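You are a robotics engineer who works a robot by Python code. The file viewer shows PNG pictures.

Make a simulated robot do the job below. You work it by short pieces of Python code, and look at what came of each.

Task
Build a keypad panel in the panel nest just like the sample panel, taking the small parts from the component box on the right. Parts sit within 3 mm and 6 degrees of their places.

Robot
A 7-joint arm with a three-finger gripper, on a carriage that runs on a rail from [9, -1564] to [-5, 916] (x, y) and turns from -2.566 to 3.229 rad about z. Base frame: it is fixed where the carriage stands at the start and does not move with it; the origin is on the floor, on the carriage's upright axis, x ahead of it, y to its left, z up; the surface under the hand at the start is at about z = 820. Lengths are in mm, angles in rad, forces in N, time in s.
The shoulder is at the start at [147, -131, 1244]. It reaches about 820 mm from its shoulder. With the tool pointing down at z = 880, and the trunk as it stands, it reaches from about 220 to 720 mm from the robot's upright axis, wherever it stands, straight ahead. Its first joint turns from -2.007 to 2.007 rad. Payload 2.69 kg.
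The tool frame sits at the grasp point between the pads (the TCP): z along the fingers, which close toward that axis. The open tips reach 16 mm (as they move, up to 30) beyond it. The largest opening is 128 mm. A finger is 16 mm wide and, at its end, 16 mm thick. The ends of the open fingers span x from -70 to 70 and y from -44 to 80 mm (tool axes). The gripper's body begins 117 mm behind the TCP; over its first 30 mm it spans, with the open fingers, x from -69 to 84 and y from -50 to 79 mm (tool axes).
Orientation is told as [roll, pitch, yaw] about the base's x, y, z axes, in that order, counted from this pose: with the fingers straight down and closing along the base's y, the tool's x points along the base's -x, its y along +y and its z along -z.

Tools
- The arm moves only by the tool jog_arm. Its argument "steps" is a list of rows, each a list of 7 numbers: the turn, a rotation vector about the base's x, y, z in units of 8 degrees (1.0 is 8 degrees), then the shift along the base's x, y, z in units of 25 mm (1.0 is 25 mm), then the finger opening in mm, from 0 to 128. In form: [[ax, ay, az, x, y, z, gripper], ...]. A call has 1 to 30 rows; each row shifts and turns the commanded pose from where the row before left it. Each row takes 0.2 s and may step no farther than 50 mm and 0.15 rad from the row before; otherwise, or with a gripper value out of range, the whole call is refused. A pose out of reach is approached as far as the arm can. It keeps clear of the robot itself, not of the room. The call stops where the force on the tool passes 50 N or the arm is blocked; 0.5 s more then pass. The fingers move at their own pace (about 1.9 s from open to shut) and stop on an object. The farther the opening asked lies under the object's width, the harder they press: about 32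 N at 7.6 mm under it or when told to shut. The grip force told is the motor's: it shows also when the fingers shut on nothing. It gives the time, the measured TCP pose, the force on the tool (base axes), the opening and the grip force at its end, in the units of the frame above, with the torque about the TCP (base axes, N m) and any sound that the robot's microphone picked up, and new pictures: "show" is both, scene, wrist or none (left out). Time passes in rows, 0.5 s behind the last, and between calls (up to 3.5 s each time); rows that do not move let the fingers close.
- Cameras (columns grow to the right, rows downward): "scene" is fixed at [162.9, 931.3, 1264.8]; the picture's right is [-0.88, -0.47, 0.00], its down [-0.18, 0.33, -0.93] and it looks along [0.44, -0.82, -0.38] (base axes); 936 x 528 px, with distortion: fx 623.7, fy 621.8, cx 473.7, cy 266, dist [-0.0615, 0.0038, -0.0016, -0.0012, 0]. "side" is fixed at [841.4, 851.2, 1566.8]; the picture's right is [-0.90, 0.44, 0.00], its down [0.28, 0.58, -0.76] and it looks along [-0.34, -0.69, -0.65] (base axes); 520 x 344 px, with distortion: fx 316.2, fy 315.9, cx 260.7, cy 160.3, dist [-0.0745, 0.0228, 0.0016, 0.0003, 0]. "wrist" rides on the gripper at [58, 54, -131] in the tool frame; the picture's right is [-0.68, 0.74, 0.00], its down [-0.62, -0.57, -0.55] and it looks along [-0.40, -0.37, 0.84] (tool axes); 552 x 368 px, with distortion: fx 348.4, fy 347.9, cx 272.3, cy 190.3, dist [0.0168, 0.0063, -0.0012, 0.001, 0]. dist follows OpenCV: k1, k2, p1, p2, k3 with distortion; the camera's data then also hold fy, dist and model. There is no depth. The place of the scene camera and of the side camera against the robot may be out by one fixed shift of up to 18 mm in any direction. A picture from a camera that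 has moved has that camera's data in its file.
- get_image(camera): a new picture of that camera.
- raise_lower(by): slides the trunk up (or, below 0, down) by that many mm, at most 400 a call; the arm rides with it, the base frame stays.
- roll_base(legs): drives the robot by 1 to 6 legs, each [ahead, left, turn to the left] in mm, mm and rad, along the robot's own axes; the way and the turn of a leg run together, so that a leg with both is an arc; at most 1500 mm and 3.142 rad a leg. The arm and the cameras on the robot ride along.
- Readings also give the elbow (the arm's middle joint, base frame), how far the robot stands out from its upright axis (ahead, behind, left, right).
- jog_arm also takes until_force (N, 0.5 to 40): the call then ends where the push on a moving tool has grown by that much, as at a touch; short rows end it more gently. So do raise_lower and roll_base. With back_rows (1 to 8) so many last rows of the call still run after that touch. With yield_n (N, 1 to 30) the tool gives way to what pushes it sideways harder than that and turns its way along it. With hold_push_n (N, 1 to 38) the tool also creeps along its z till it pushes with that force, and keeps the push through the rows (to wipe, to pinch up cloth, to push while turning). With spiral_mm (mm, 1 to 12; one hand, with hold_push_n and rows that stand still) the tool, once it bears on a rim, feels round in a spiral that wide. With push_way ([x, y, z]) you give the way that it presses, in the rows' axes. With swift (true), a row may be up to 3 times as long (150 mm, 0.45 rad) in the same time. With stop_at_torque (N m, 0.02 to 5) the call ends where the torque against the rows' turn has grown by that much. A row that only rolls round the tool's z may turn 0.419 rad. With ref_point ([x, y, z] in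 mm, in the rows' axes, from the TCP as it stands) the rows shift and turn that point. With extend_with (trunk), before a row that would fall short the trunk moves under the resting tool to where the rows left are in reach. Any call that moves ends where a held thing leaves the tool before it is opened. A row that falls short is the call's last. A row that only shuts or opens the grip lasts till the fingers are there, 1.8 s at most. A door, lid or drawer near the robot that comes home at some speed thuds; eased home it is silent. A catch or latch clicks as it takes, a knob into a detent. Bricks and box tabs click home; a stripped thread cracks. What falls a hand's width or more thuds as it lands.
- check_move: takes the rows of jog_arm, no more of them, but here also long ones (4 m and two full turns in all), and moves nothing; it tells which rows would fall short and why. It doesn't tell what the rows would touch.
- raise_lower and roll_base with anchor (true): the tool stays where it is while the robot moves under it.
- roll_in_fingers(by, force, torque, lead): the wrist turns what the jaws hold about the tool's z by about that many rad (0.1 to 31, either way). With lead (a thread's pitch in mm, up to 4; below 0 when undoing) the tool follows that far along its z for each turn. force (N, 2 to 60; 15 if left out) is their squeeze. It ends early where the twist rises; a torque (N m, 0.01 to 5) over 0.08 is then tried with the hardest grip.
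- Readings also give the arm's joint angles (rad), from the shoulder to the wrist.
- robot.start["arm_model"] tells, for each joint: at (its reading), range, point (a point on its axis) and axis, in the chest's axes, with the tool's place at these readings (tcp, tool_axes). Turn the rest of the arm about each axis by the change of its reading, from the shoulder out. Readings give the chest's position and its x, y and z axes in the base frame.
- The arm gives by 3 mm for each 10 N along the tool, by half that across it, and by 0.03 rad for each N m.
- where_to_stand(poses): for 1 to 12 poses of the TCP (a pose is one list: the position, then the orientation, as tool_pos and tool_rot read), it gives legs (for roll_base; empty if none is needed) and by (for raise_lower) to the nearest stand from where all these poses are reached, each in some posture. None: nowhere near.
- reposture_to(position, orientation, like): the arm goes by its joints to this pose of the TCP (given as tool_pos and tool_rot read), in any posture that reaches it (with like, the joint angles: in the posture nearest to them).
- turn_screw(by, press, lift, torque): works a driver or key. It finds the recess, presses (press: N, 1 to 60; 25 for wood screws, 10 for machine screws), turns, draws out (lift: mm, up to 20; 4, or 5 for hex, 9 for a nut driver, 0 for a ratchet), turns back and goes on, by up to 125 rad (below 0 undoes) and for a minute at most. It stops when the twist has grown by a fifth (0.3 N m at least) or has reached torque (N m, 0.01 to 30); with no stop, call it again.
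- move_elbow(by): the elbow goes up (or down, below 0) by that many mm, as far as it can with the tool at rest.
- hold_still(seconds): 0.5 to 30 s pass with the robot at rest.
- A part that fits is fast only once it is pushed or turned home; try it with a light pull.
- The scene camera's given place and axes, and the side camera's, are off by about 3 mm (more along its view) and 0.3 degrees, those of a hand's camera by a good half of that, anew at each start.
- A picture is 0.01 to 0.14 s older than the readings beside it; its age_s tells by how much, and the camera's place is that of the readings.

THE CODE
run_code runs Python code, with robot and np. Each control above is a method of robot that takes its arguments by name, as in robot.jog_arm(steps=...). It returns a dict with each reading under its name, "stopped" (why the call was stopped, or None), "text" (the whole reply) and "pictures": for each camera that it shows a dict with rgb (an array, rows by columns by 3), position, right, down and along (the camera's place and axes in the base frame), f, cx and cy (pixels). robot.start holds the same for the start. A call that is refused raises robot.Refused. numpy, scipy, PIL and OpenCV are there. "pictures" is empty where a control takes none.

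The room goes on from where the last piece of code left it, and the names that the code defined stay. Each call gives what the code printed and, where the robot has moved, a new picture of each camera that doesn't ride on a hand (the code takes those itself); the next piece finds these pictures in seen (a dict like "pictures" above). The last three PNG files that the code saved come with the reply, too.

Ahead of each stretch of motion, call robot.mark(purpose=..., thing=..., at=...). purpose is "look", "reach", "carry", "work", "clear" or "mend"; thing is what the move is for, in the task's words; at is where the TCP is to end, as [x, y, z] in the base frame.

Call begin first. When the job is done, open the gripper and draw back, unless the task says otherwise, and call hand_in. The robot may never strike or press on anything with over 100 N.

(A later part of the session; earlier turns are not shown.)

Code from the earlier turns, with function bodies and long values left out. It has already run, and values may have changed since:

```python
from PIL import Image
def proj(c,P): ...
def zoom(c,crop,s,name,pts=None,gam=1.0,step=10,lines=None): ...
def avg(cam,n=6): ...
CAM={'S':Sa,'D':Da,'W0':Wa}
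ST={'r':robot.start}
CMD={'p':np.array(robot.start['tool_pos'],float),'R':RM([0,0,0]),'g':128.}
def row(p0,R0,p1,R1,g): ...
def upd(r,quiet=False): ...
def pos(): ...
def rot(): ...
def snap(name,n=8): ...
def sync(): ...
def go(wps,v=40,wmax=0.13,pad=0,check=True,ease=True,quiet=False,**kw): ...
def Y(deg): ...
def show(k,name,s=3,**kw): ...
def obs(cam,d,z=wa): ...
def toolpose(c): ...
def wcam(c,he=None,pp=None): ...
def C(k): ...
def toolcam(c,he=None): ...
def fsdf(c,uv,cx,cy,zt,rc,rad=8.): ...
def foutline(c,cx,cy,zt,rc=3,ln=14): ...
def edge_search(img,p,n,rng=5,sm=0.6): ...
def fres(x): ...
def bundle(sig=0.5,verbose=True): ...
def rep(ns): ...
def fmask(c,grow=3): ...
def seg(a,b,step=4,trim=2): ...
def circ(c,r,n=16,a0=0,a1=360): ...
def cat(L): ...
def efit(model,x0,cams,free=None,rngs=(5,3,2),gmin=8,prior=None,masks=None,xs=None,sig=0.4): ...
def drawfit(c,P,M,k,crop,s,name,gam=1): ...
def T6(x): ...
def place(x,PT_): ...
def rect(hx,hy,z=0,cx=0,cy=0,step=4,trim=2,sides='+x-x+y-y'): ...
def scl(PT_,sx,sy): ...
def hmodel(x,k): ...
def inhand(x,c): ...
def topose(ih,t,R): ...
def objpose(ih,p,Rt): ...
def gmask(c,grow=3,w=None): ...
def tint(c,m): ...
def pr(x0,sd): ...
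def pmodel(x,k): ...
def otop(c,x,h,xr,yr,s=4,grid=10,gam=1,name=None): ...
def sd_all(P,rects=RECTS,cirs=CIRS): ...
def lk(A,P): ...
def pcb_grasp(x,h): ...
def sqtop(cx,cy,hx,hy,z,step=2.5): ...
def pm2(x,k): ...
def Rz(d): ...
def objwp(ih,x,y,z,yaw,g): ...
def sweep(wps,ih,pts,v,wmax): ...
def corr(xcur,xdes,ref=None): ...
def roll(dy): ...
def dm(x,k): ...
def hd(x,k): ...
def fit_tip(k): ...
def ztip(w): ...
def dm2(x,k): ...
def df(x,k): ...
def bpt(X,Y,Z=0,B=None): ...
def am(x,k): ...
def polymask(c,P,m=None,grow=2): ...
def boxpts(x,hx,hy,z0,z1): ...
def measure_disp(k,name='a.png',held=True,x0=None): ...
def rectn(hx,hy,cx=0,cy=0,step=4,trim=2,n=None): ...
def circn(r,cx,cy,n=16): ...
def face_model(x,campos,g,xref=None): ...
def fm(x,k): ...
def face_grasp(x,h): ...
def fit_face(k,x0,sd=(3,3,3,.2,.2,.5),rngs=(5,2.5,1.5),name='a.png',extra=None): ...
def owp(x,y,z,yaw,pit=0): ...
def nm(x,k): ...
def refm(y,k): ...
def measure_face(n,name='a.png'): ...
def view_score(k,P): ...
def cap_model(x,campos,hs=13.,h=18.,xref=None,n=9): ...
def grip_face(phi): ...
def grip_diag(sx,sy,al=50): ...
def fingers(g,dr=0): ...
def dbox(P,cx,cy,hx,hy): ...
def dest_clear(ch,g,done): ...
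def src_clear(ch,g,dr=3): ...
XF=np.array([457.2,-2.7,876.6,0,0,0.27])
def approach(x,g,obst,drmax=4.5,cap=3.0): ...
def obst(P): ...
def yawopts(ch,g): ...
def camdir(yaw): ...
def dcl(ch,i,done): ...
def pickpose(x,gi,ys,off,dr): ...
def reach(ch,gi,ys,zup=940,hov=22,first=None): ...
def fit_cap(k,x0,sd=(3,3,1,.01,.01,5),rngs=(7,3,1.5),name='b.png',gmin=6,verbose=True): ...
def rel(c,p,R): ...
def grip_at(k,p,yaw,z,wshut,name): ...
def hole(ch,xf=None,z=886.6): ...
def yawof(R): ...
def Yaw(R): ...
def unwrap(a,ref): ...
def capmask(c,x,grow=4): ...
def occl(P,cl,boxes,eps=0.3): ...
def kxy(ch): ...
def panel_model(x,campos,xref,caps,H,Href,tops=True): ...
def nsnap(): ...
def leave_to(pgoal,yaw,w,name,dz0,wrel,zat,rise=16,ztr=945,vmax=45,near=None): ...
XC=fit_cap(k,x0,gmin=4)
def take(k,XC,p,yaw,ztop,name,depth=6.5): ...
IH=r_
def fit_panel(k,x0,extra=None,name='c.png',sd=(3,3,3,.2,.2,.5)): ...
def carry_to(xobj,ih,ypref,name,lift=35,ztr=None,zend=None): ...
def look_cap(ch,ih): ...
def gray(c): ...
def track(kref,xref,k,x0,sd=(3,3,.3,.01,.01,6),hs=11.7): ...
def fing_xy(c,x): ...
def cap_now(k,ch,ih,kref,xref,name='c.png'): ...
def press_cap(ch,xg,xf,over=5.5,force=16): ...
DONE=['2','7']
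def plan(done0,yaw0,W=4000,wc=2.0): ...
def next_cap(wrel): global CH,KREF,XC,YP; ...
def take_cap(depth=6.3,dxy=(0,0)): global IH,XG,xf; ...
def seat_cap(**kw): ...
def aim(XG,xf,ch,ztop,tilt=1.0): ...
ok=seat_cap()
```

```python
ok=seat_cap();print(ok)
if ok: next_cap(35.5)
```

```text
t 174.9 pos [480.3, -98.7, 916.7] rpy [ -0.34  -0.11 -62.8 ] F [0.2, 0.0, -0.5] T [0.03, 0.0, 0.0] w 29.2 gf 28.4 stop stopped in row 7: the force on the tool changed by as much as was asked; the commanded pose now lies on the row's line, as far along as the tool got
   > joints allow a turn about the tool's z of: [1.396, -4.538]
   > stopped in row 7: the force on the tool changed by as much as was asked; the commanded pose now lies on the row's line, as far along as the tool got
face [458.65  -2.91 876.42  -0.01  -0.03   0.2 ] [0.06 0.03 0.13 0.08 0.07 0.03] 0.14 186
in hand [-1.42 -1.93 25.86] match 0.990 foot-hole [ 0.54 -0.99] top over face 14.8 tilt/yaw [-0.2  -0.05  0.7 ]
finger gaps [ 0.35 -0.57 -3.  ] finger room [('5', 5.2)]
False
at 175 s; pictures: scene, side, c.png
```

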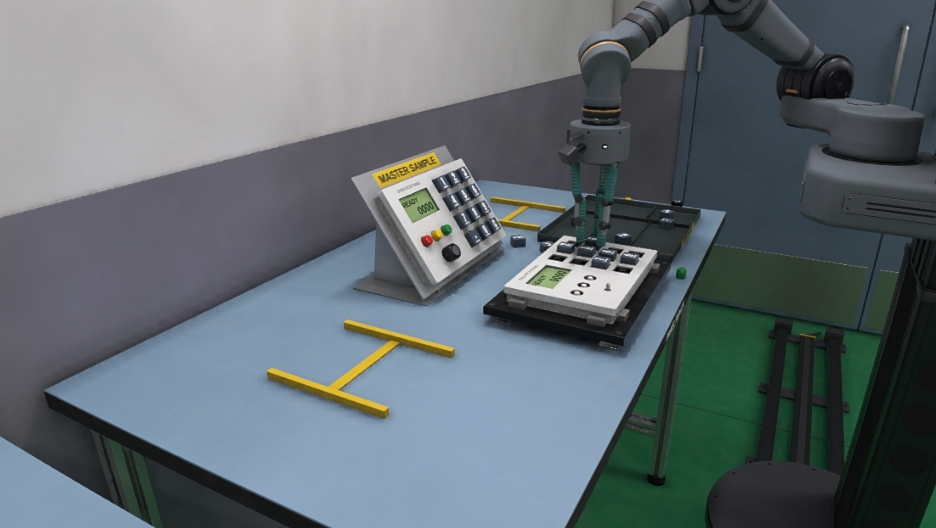

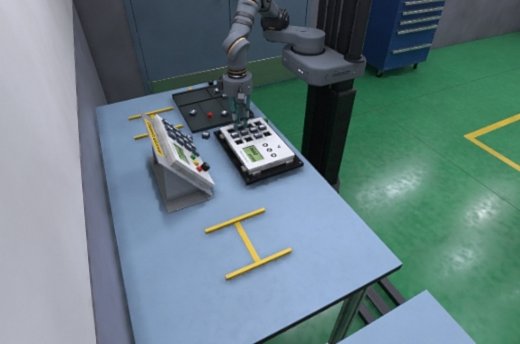

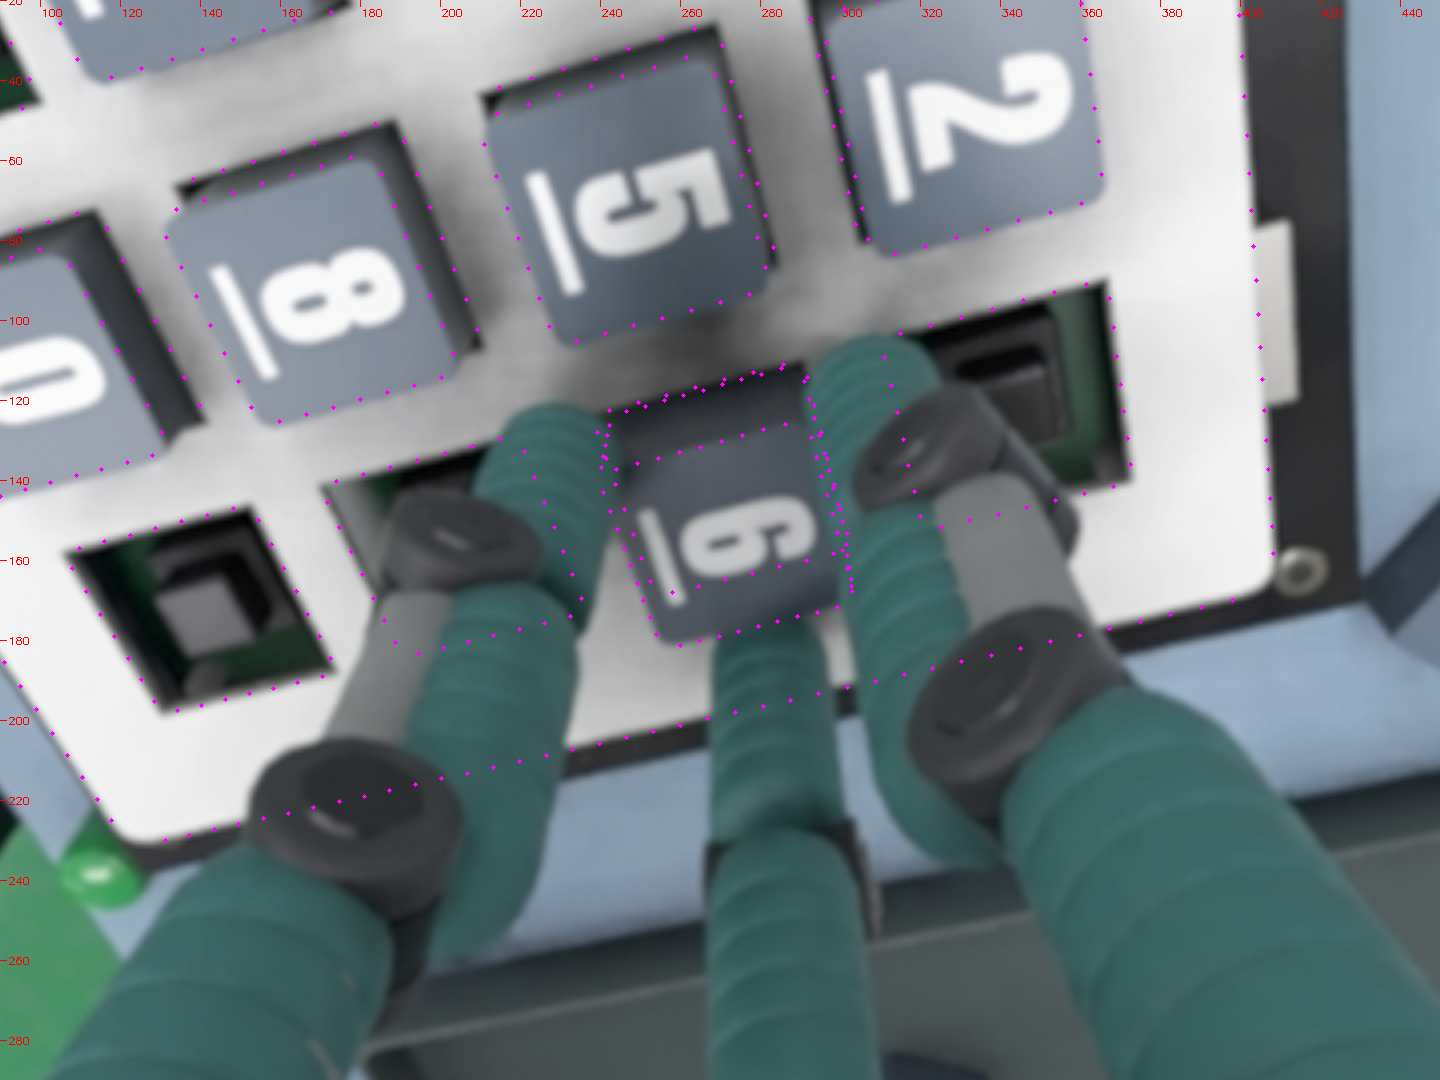

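```python
k='W%d'%(ST['n']-1);c=C(k)
xg,xf=cap_now(k,CH,IH,KREF,XC,name=None)
def fit_tops(k,xf,chs,extra=None,sdz=1.0):
    c=C(k);t,R=T6(xf);out={}
    for ch in chs:
        x0=hole(ch,xf,0);x0[:3]=t+R@[*kxy(ch),10.2]
        def f(x,kk):
            P,T,N=rectn(13,13,n=(11,11),trim=3);return place(x,(P,T))
        m=gmask(c,2) if extra is None else gmask(c,2)|extra
        try:
            x,i=efit(f,x0,{k:c},rngs=(1.8,1.2),masks={k:m},gmin=5,prior=pr(x0,[2,2,sdz,.01,.01,2]));out[ch]=x-x0
            print(ch,'d',(x-x0)[[0,1,2,5]],'sd',i['sd'][[0,1,2,5]],i['n'])
        except Exception as e: pass
    return out
_=fit_tops(k,xf,['5','8','2','0'],sdz=.2)
for z in(23.5,24.5,25.5,26.5):
    x0=objpose((np.r_[IH[0][:2],z],IH[1]),c['P'],c['R']);x,q=track(KREF,XC,k,x0,sd=(3,3,.01,.01,.01,6));t,R=T6(xf);print(z,'%.4f'%q,R.T@(x[:3]-t)-[*kxy('6'),0],dbox(fing_xy(c,x),0,0,13,13)-8)
ims=[zoom(CAM[kk],(205,90,335,205),7,None,gam=.6) for kk in('W%d'%(ST['n']-2),k)];Image.fromarray(np.hstack(ims)).save('a.png')
```

```text
face [458.65  -2.91 876.42  -0.01  -0.03   0.2 ] [0.06 0.03 0.13 0.08 0.07 0.03] 0.14 186
in hand [-1.42 -1.93 25.86] match 0.990 foot-hole [ 0.54 -0.99] top over face 14.8 tilt/yaw [-0.2  -0.05  0.7 ]
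finger gaps [ 0.35 -0.57 -3.  ] finger room [('5', 5.2)]
5 d [ 0.53 -0.02  1.66  0.32] sd [0.09 0.11 0.46 0.32] 46
8 d [ 0.22 -0.42  0.68  0.49] sd [0.15 0.1  0.39 0.3 ] 49
2 d [ 0.07 -0.14  1.13  0.22] sd [0.07 0.09 0.39 0.28] 50
0 d [ 0.22 -0.51  0.66 -0.88] sd [0.25 0.11 0.4  0.31] 48
23.5 0.9844 [ 0.92  0.43 17.12] [-0.09  0.61 -2.83]
24.5 0.9877 [ 0.75 -0.08 16.12] [ 0.1   0.11 -2.94]
25.5 0.9894 [ 0.58 -0.59 15.12] [ 0.28 -0.39 -3.  ]
26.5 0.9893 [ 0.42 -1.1  14.12] [ 0.47 -0.9  -2.99]
at 175 s; pictures: a.png
```

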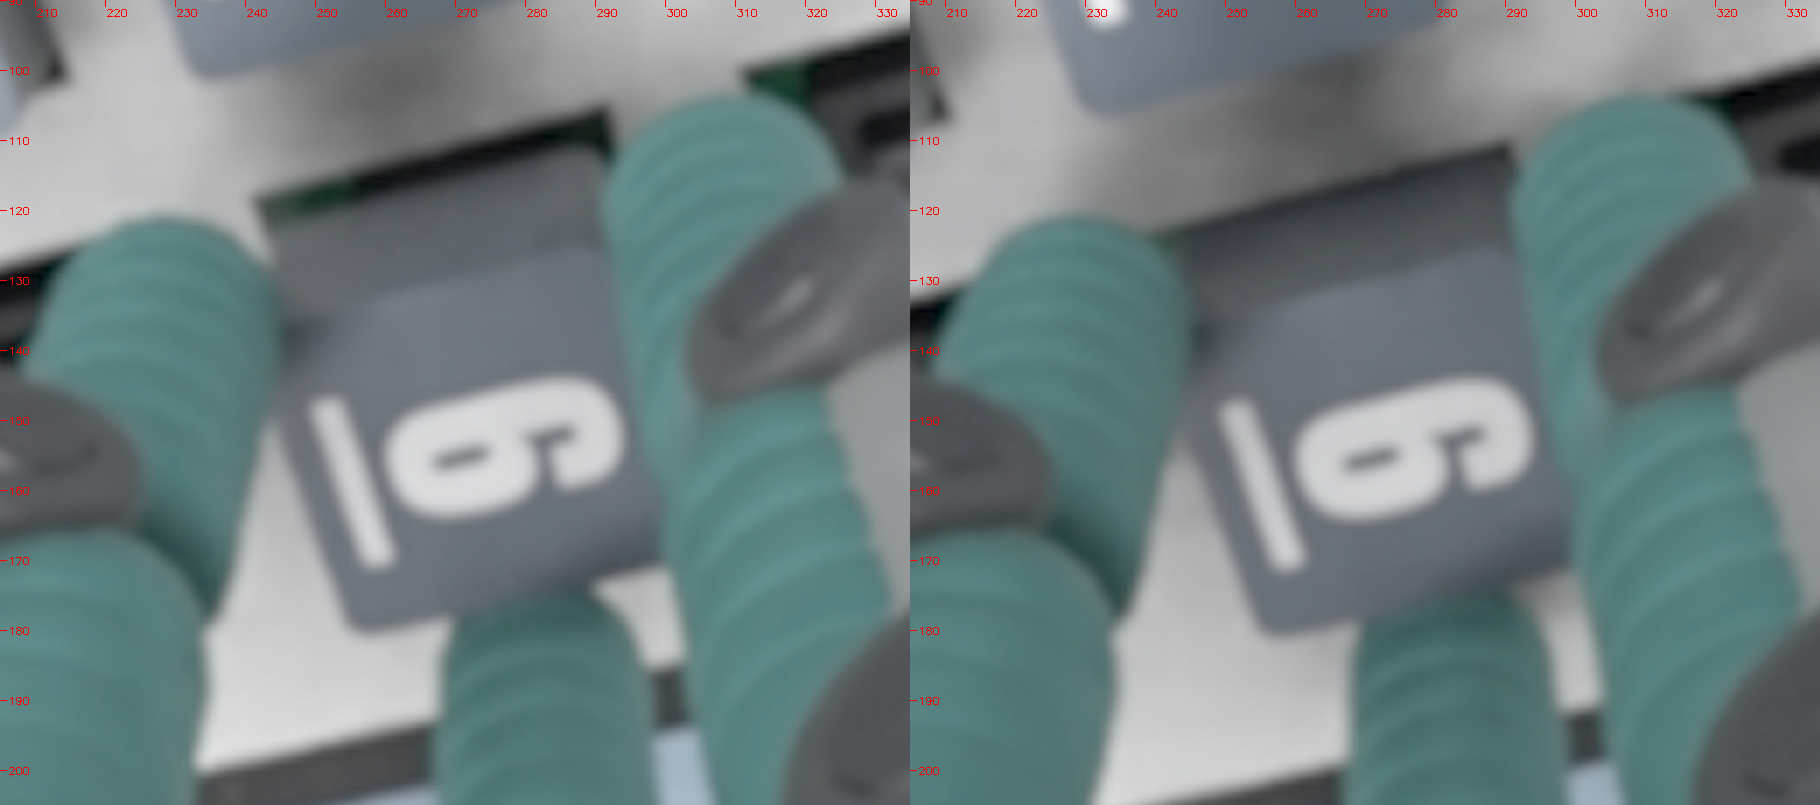

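```python
def repress(dxy,dyaw,depth,force):
    p1=CMD['p']+[dxy[0],dxy[1],0.3];R1=Rz(dyaw)@CMD['R'];pe=p1-[0,0,depth]
    robot.mark(purpose='work',thing=ST['held'],at=(pos()-[0,0,5]).tolist())
    n=int(np.ceil(depth/2.2));rows=[row(CMD['p'],CMD['R'],p1,R1,CMD['g'])]+[[0,0,0,0,0,-depth/n/25,CMD['g']]]*n
    r=upd(robot.jog_arm(steps=rows,until_force=force));CMD['p'],CMD['R']=pe,R1
    if r['stopped']: CMD['p']=np.r_[pe[:2],pos()[2]+ST['off'][2]-max(r['force'][2],0)/2.2]
    return r
r=repress((-0.6,0.1),-0.5,13,24)
k=nsnap();xg,x2=cap_now(k,CH,IH,KREF,XC)
```

```text
t 176.2 pos [478.8, -97.4, 914.2] rpy [ -0.11   0.06 -63.25] F [0.3, 2.3, 1.1] T [0.07, -0.03, -0.09] w 31.7 gf 32.4 stop stopped in row 5: the held thing left the tool; the commanded pose is now the measured one
   > joints allow a turn about the tool's z of: [1.396, -4.538]
   > stopped in row 5: the held thing left the tool; the commanded pose is now the measured one
face [458.15  -2.55 876.99  -0.    -0.13   0.29] [0.07 0.03 0.13 0.09 0.08 0.03] 0.18 177
in hand [-2.62 -3.04 25.83] match 0.995 foot-hole [-0.57 -1.4 ] top over face 11.6 tilt/yaw [0.07 0.01 2.  ]
finger gaps [ 2.39 -0.91 -1.46] finger room [('2', 5.6), ('5', 2.6), ('8', 4.0)]
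at 179 s; pictures: scene, side, c.png
```

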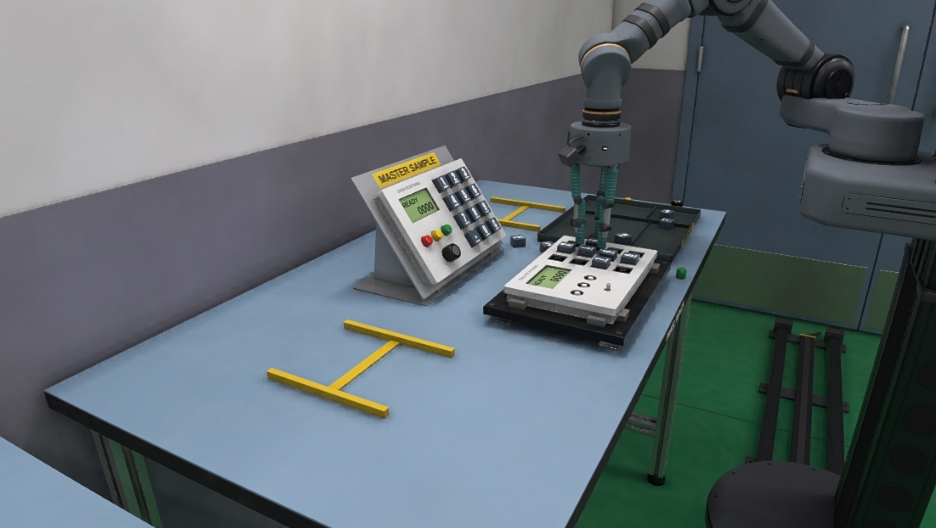

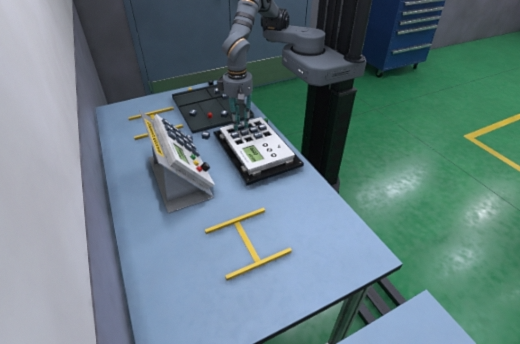

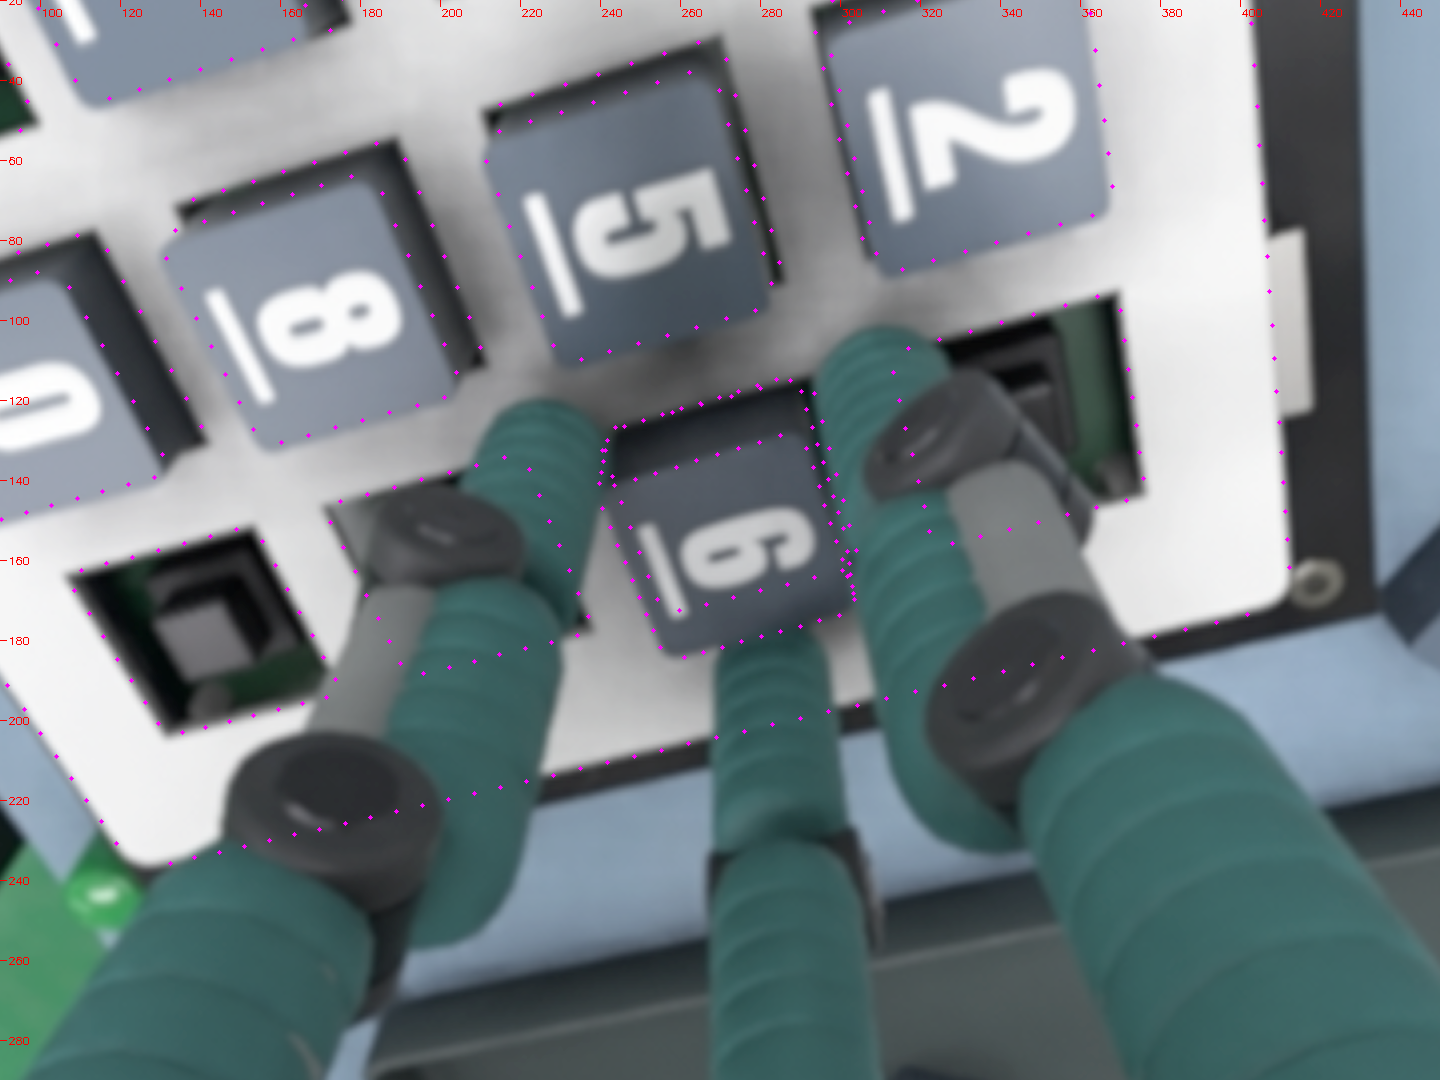

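```python
c=C(k);print(ST['r']['text'][-400:])
for z in(23.5,24.5,25.5,26.5):
    x0=objpose((np.r_[IH[0][:2],z],IH[1]),c['P'],c['R']);x,q=track(KREF,XC,k,x0,sd=(3,3,.01,.01,.01,6));t,R=T6(x2);print(z,'%.4f'%q,R.T@(x[:3]-t)-[*kxy('6'),0],x[5]-x2[5],dbox(fing_xy(c,x),0,0,13,13)-8)
x,q=track(KREF,XC,k,xg,sd=(3,3,2,4,4,6));print(x-np.r_[hole('6',x2,x2[2])],q)
_=fit_tops(k,x2,['5','8','2','0'],sdz=.2)
otop(c,x2,10.2,(-40,80),(-125,-35),s=10,grid=0,gam=.6,name='a.png');
s_,_=avg('scene',6);zoom(s_,(550,215,660,285),12,'b.png',gam=.8);
```

```text
s allow a turn about the tool's z of: [1.396, -4.538]
trunk travel left (down, up): [-773.0, 217.0]
robot x, y, heading: [-0.5, -300.8, -0.004]
stands out: [547.0, 218.0, 1426.0, 1475.0]
chest position: [1.6, -296.9, 1157.5]
chest axes: [[1.0, 0.0004, -0.0001], [-0.0004, 1.0, -0.0003], [0.0001, 0.0003, 1.0]]
stopped in row 5: the held thing left the tool; the commanded pose is now the measured one
23.5 0.9898 [-0.18 -0.06 13.88] 1.8984256293899495 [ 1.9   0.28 -1.83]
24.5 0.9930 [-0.36 -0.57 12.88] 1.9438987704423458 [ 2.11 -0.23 -1.7 ]
25.5 0.9945 [-0.53 -1.09 11.88] 1.9877721502492904 [ 2.32 -0.74 -1.53]
26.5 0.9944 [-0.71 -1.6  10.89] 2.0304772436603664 [ 2.55 -1.25 -1.31]
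[-0.6  -1.43 11.58  1.09  0.64  1.71] 0.9950405600475368
5 d [0.23 0.12 3.05 0.35] sd [0.13 0.18 0.62 0.39] 41
8 d [-0.57 -0.63  0.34  0.3 ] sd [0.19 0.11 0.49 0.35] 39
2 d [-0.32 -0.   -0.01  0.14] sd [0.05 2.   0.18 0.34] 28
0 d [-0.79 -0.13  0.12 -0.61] sd [0.2  0.18 0.31 0.49] 27
at 183 s; pictures: a.png, b.png
```

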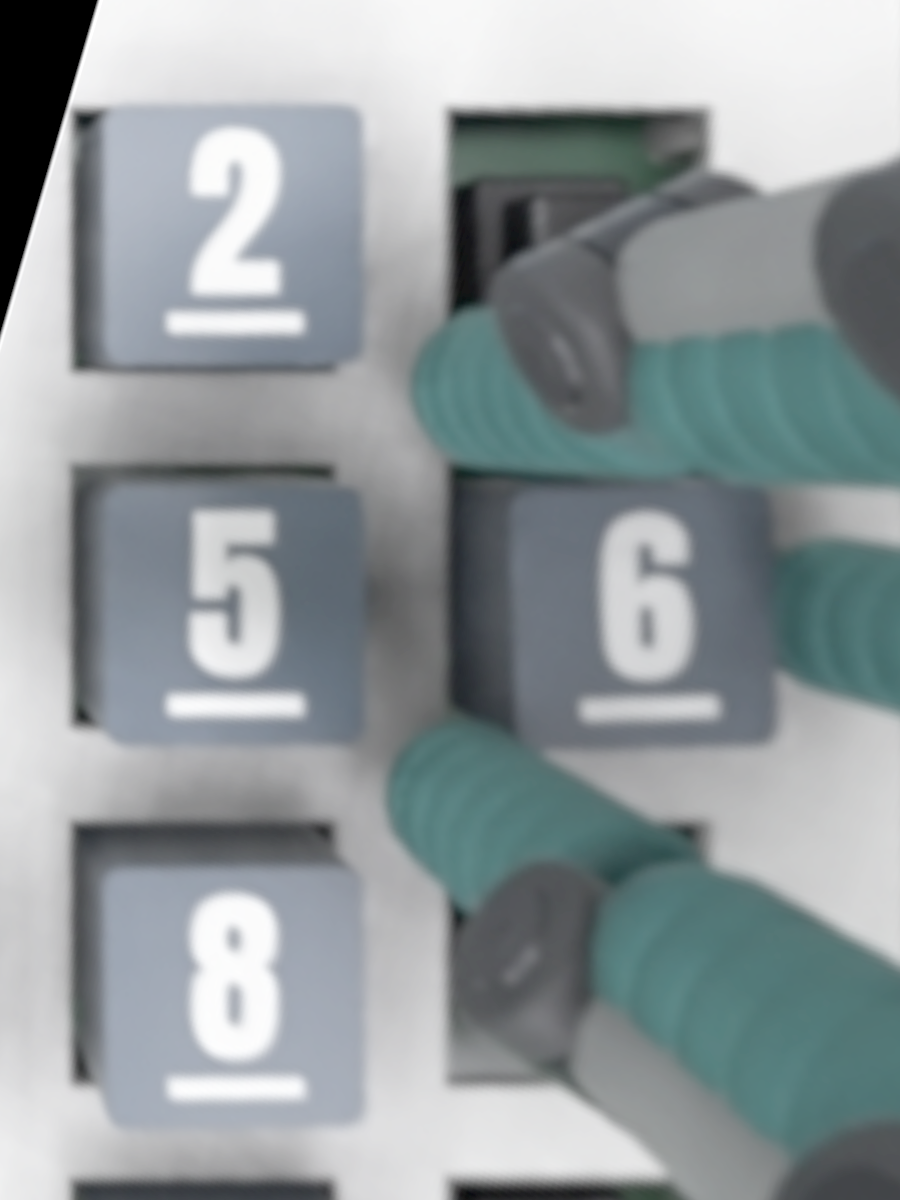

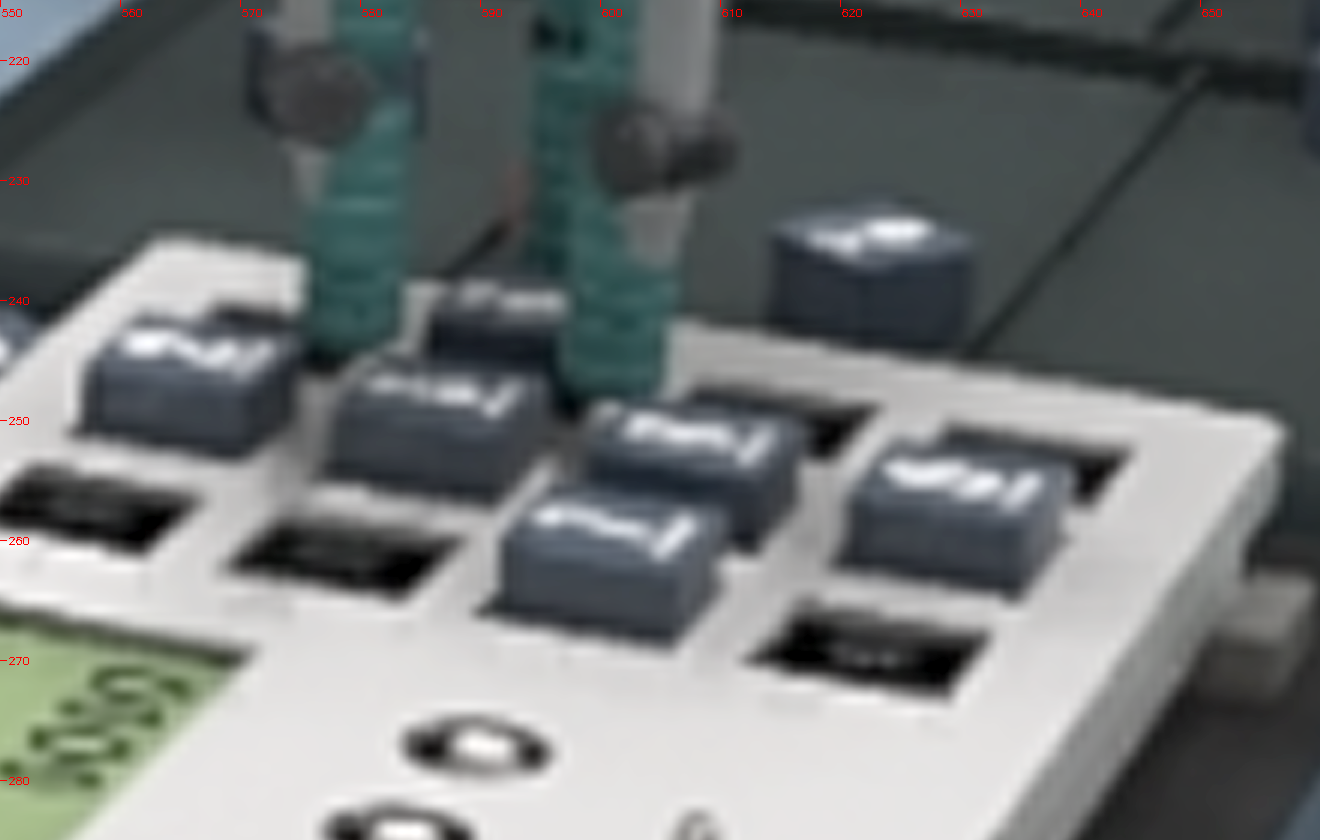

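```python
r=repress((0.0,0.2),-1.4,10,22)
k=nsnap();xg,x2=cap_now(k,CH,IH,KREF,XC)
```

```text
t 184.5 pos [478.4, -96.5, 913.1] rpy [  0.11   0.17 -64.57] F [0.3, 1.7, 18.5] T [-0.12, 0.04, -0.05] w 31.6 gf 32.3 stop None
   > joints allow a turn about the tool's z of: [1.396, -4.712]
   > heard: snap
face [458.29  -1.58 876.73  -0.02  -0.13   0.36] [0.06 0.03 0.14 0.09 0.08 0.03] 0.18 177
in hand [-2.61 -2.87 25.82] match 0.994 foot-hole [-0.44 -1.13] top over face 10.4 tilt/yaw [ 0.17 -0.18  0.34]
finger gaps [ 2.16 -0.87 -1.46] finger room [('2', 5.6), ('5', 2.8), ('8', 4.0)]
at 187 s; pictures: scene, side, c.png
```

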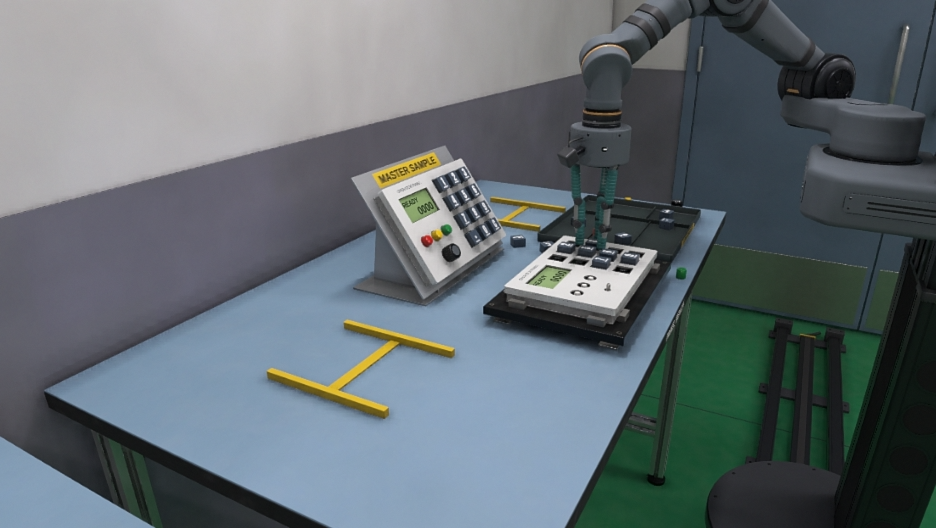

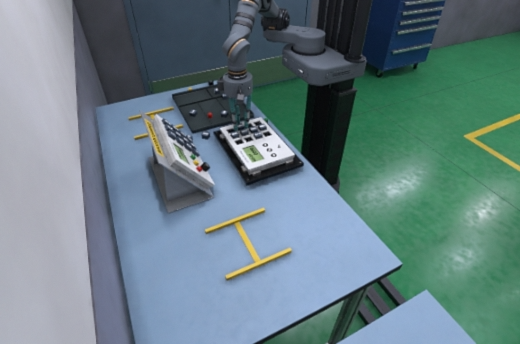

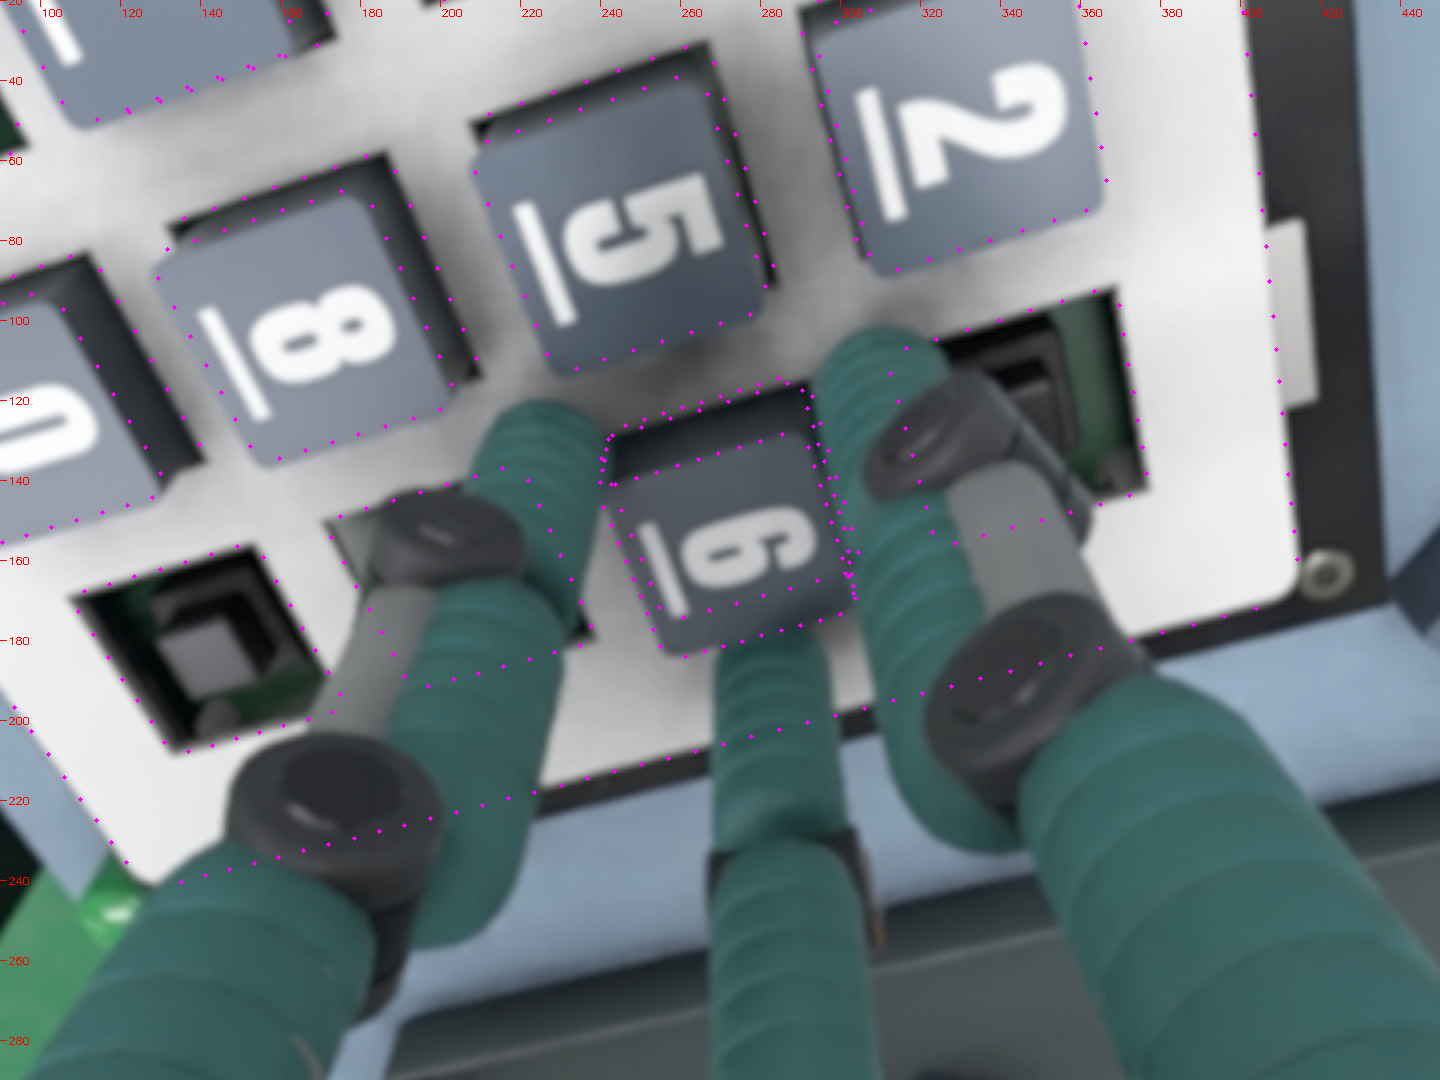

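```python
DONE.append('6');c=C(k)
ST['off']=CMD['p']+[0,0,18.5/2.25]-(c['P']-(x2[:3]-XF[:3]));print(ST['off'])
def stem_off(k,xf,extra=None):
    c=C(k);m=gmask(c,2) if extra is None else gmask(c,2)|extra
    L=cat([rectn(13,13,*kxy(ch),n=(9,9),trim=3)[:2] for ch in DONE if ch!=CH or extra is None])
    def f(x,kk):
        P=L[0]@Rz(x[2])[:3,:3].T+[x[0],x[1],x[3]];return place(xf,(P,L[1]))
    x0=np.array([0,-.3,0,10.3]);x,i=efit(f,x0,{k:c},rngs=(1.6,1.2),masks={k:m},gmin=8,prior=pr(x0,[.7,.7,.1,.1]));return x,i['sd'],i['n']
for kk,xx in((k,x2),): print(stem_off(kk,xx,capmask(c,xg)))
next_cap(35.5)
```

```text
[ 0.2   0.84 -0.21]
(array([-0.48, -0.65,  0.05, 10.82]), array([0.05, 0.03, 0.03, 0.1 ]), 144)
t 188.6 pos [479.9, -98.5, 912.5] rpy [ -0.29   0.17 -64.63] F [0.5, 2.1, -0.3] T [0.05, 0.02, -0.01] w 35.6 gf 0.7 stop None
   > mean force: [-0.4, 1.76, 1.01]
   > joints allow a turn about the tool's z of: [1.396, -4.538]
   > heard: pop
t 190.5 pos [475.4, -290.8, 893.5] rpy [  0.29   0.29 -47.56] F [0.4, -0.3, -0.4] T [-0.01, -0.01, 0.0] w 40.9 gf 0.1 stop None
   > joints allow a turn about the tool's z of: [2.094, -4.014]
    err [ 2.25  2.07 -0.49] [ 0.4  -0.02  0.15] q [1.265, -1.665, 0.782, 1.703, -0.185, 0.759, 1.023] chest z 1158.2
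cap [ 473.91 -289.42  842.02    0.     -0.   -125.23] sd [0.06 0.18 0.44 0.01 0.01 0.35] med 0.07 n 55
moved [ 1.01  1.6   0.02  0.   -0.    0.14]
at 190 s; pictures: scene, side, a.png, b.png
```

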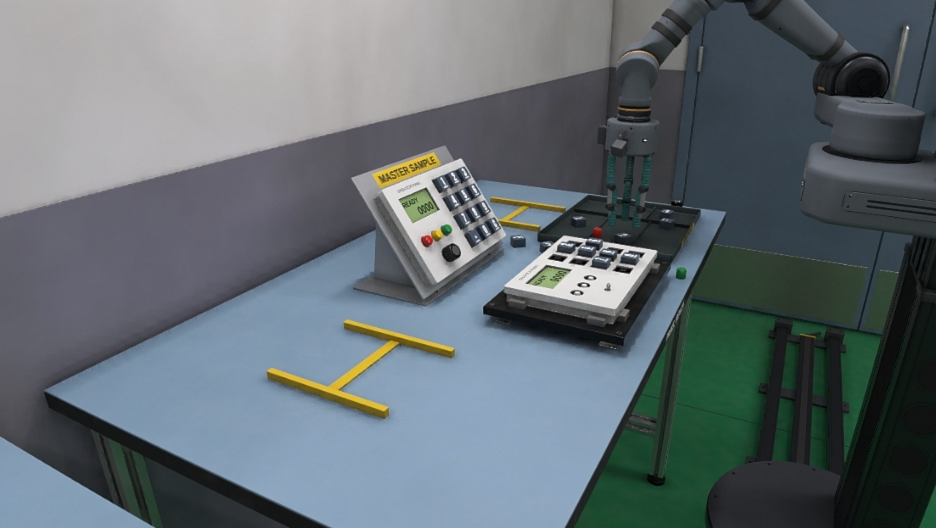

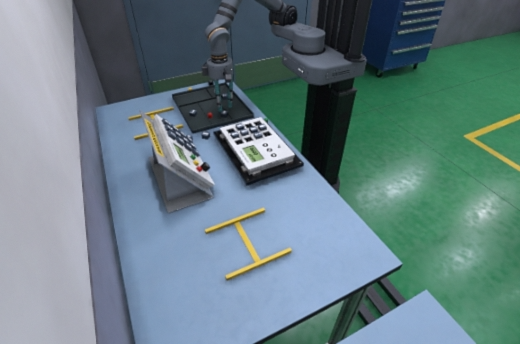

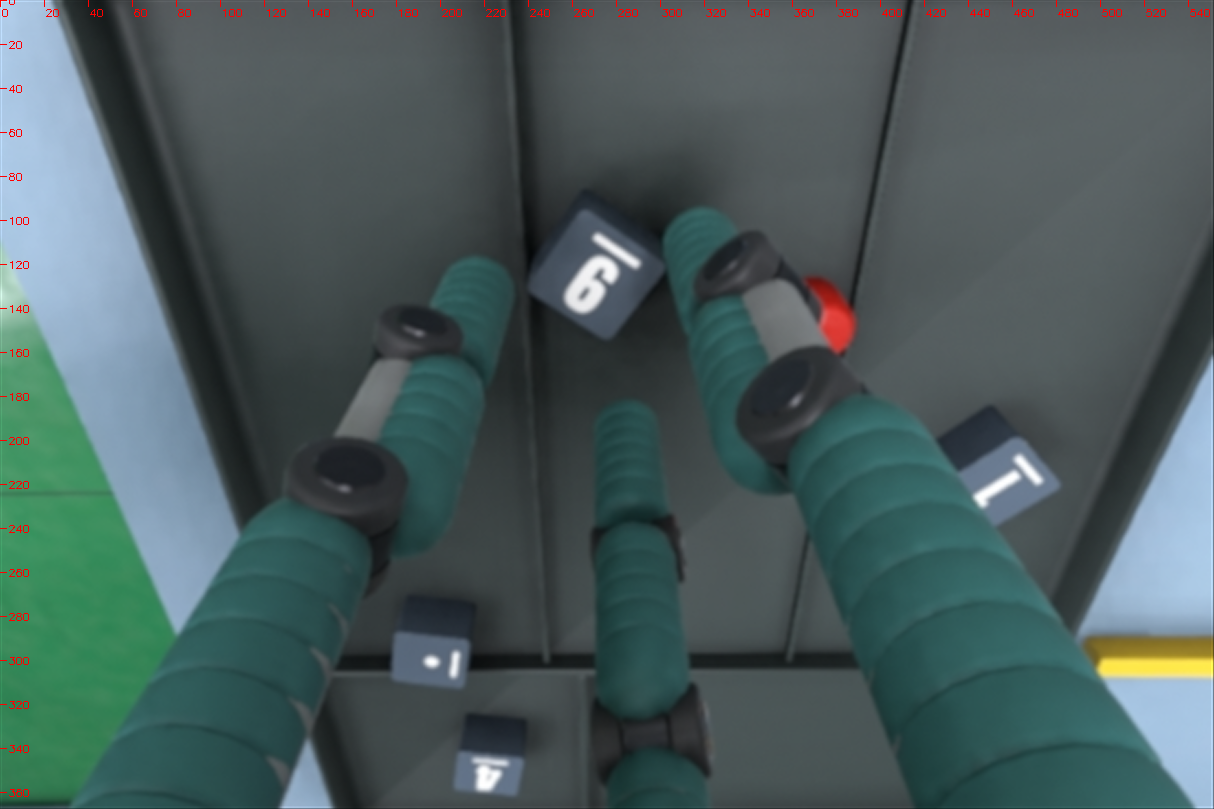

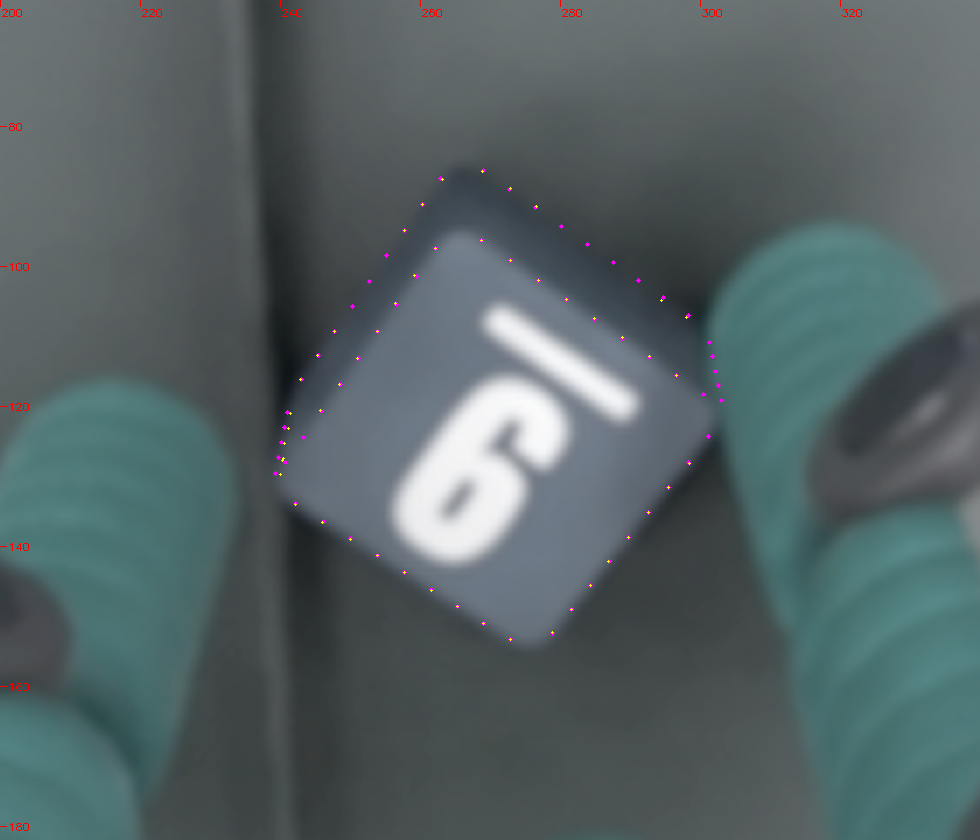

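```python
s2,_=avg('scene',16);CAM['S70']=s2
a=zoom(s_,(550,220,660,285),12,None,gam=.8);b=zoom(s2,(550,220,660,285),12,None,gam=.8)
cs=C('S70');L=[]
for ch in DONE:
    L.append(proj(cs,place(XF,(np.array([[a_*13+kxy(ch)[0],b_*13+kxy(ch)[1],10.2] for a_,b_ in((1,1),(1,-1),(-1,-1),(-1,1),(1,1))]),np.zeros((5,3))))[0]))
Image.fromarray(a).save('a.png');Image.fromarray(b).save('b.png');zoom(s2,(550,220,660,285),12,'c.png',gam=.8,lines=L);
```

```text
at 190 s; pictures: a.png, b.png, c.png
```

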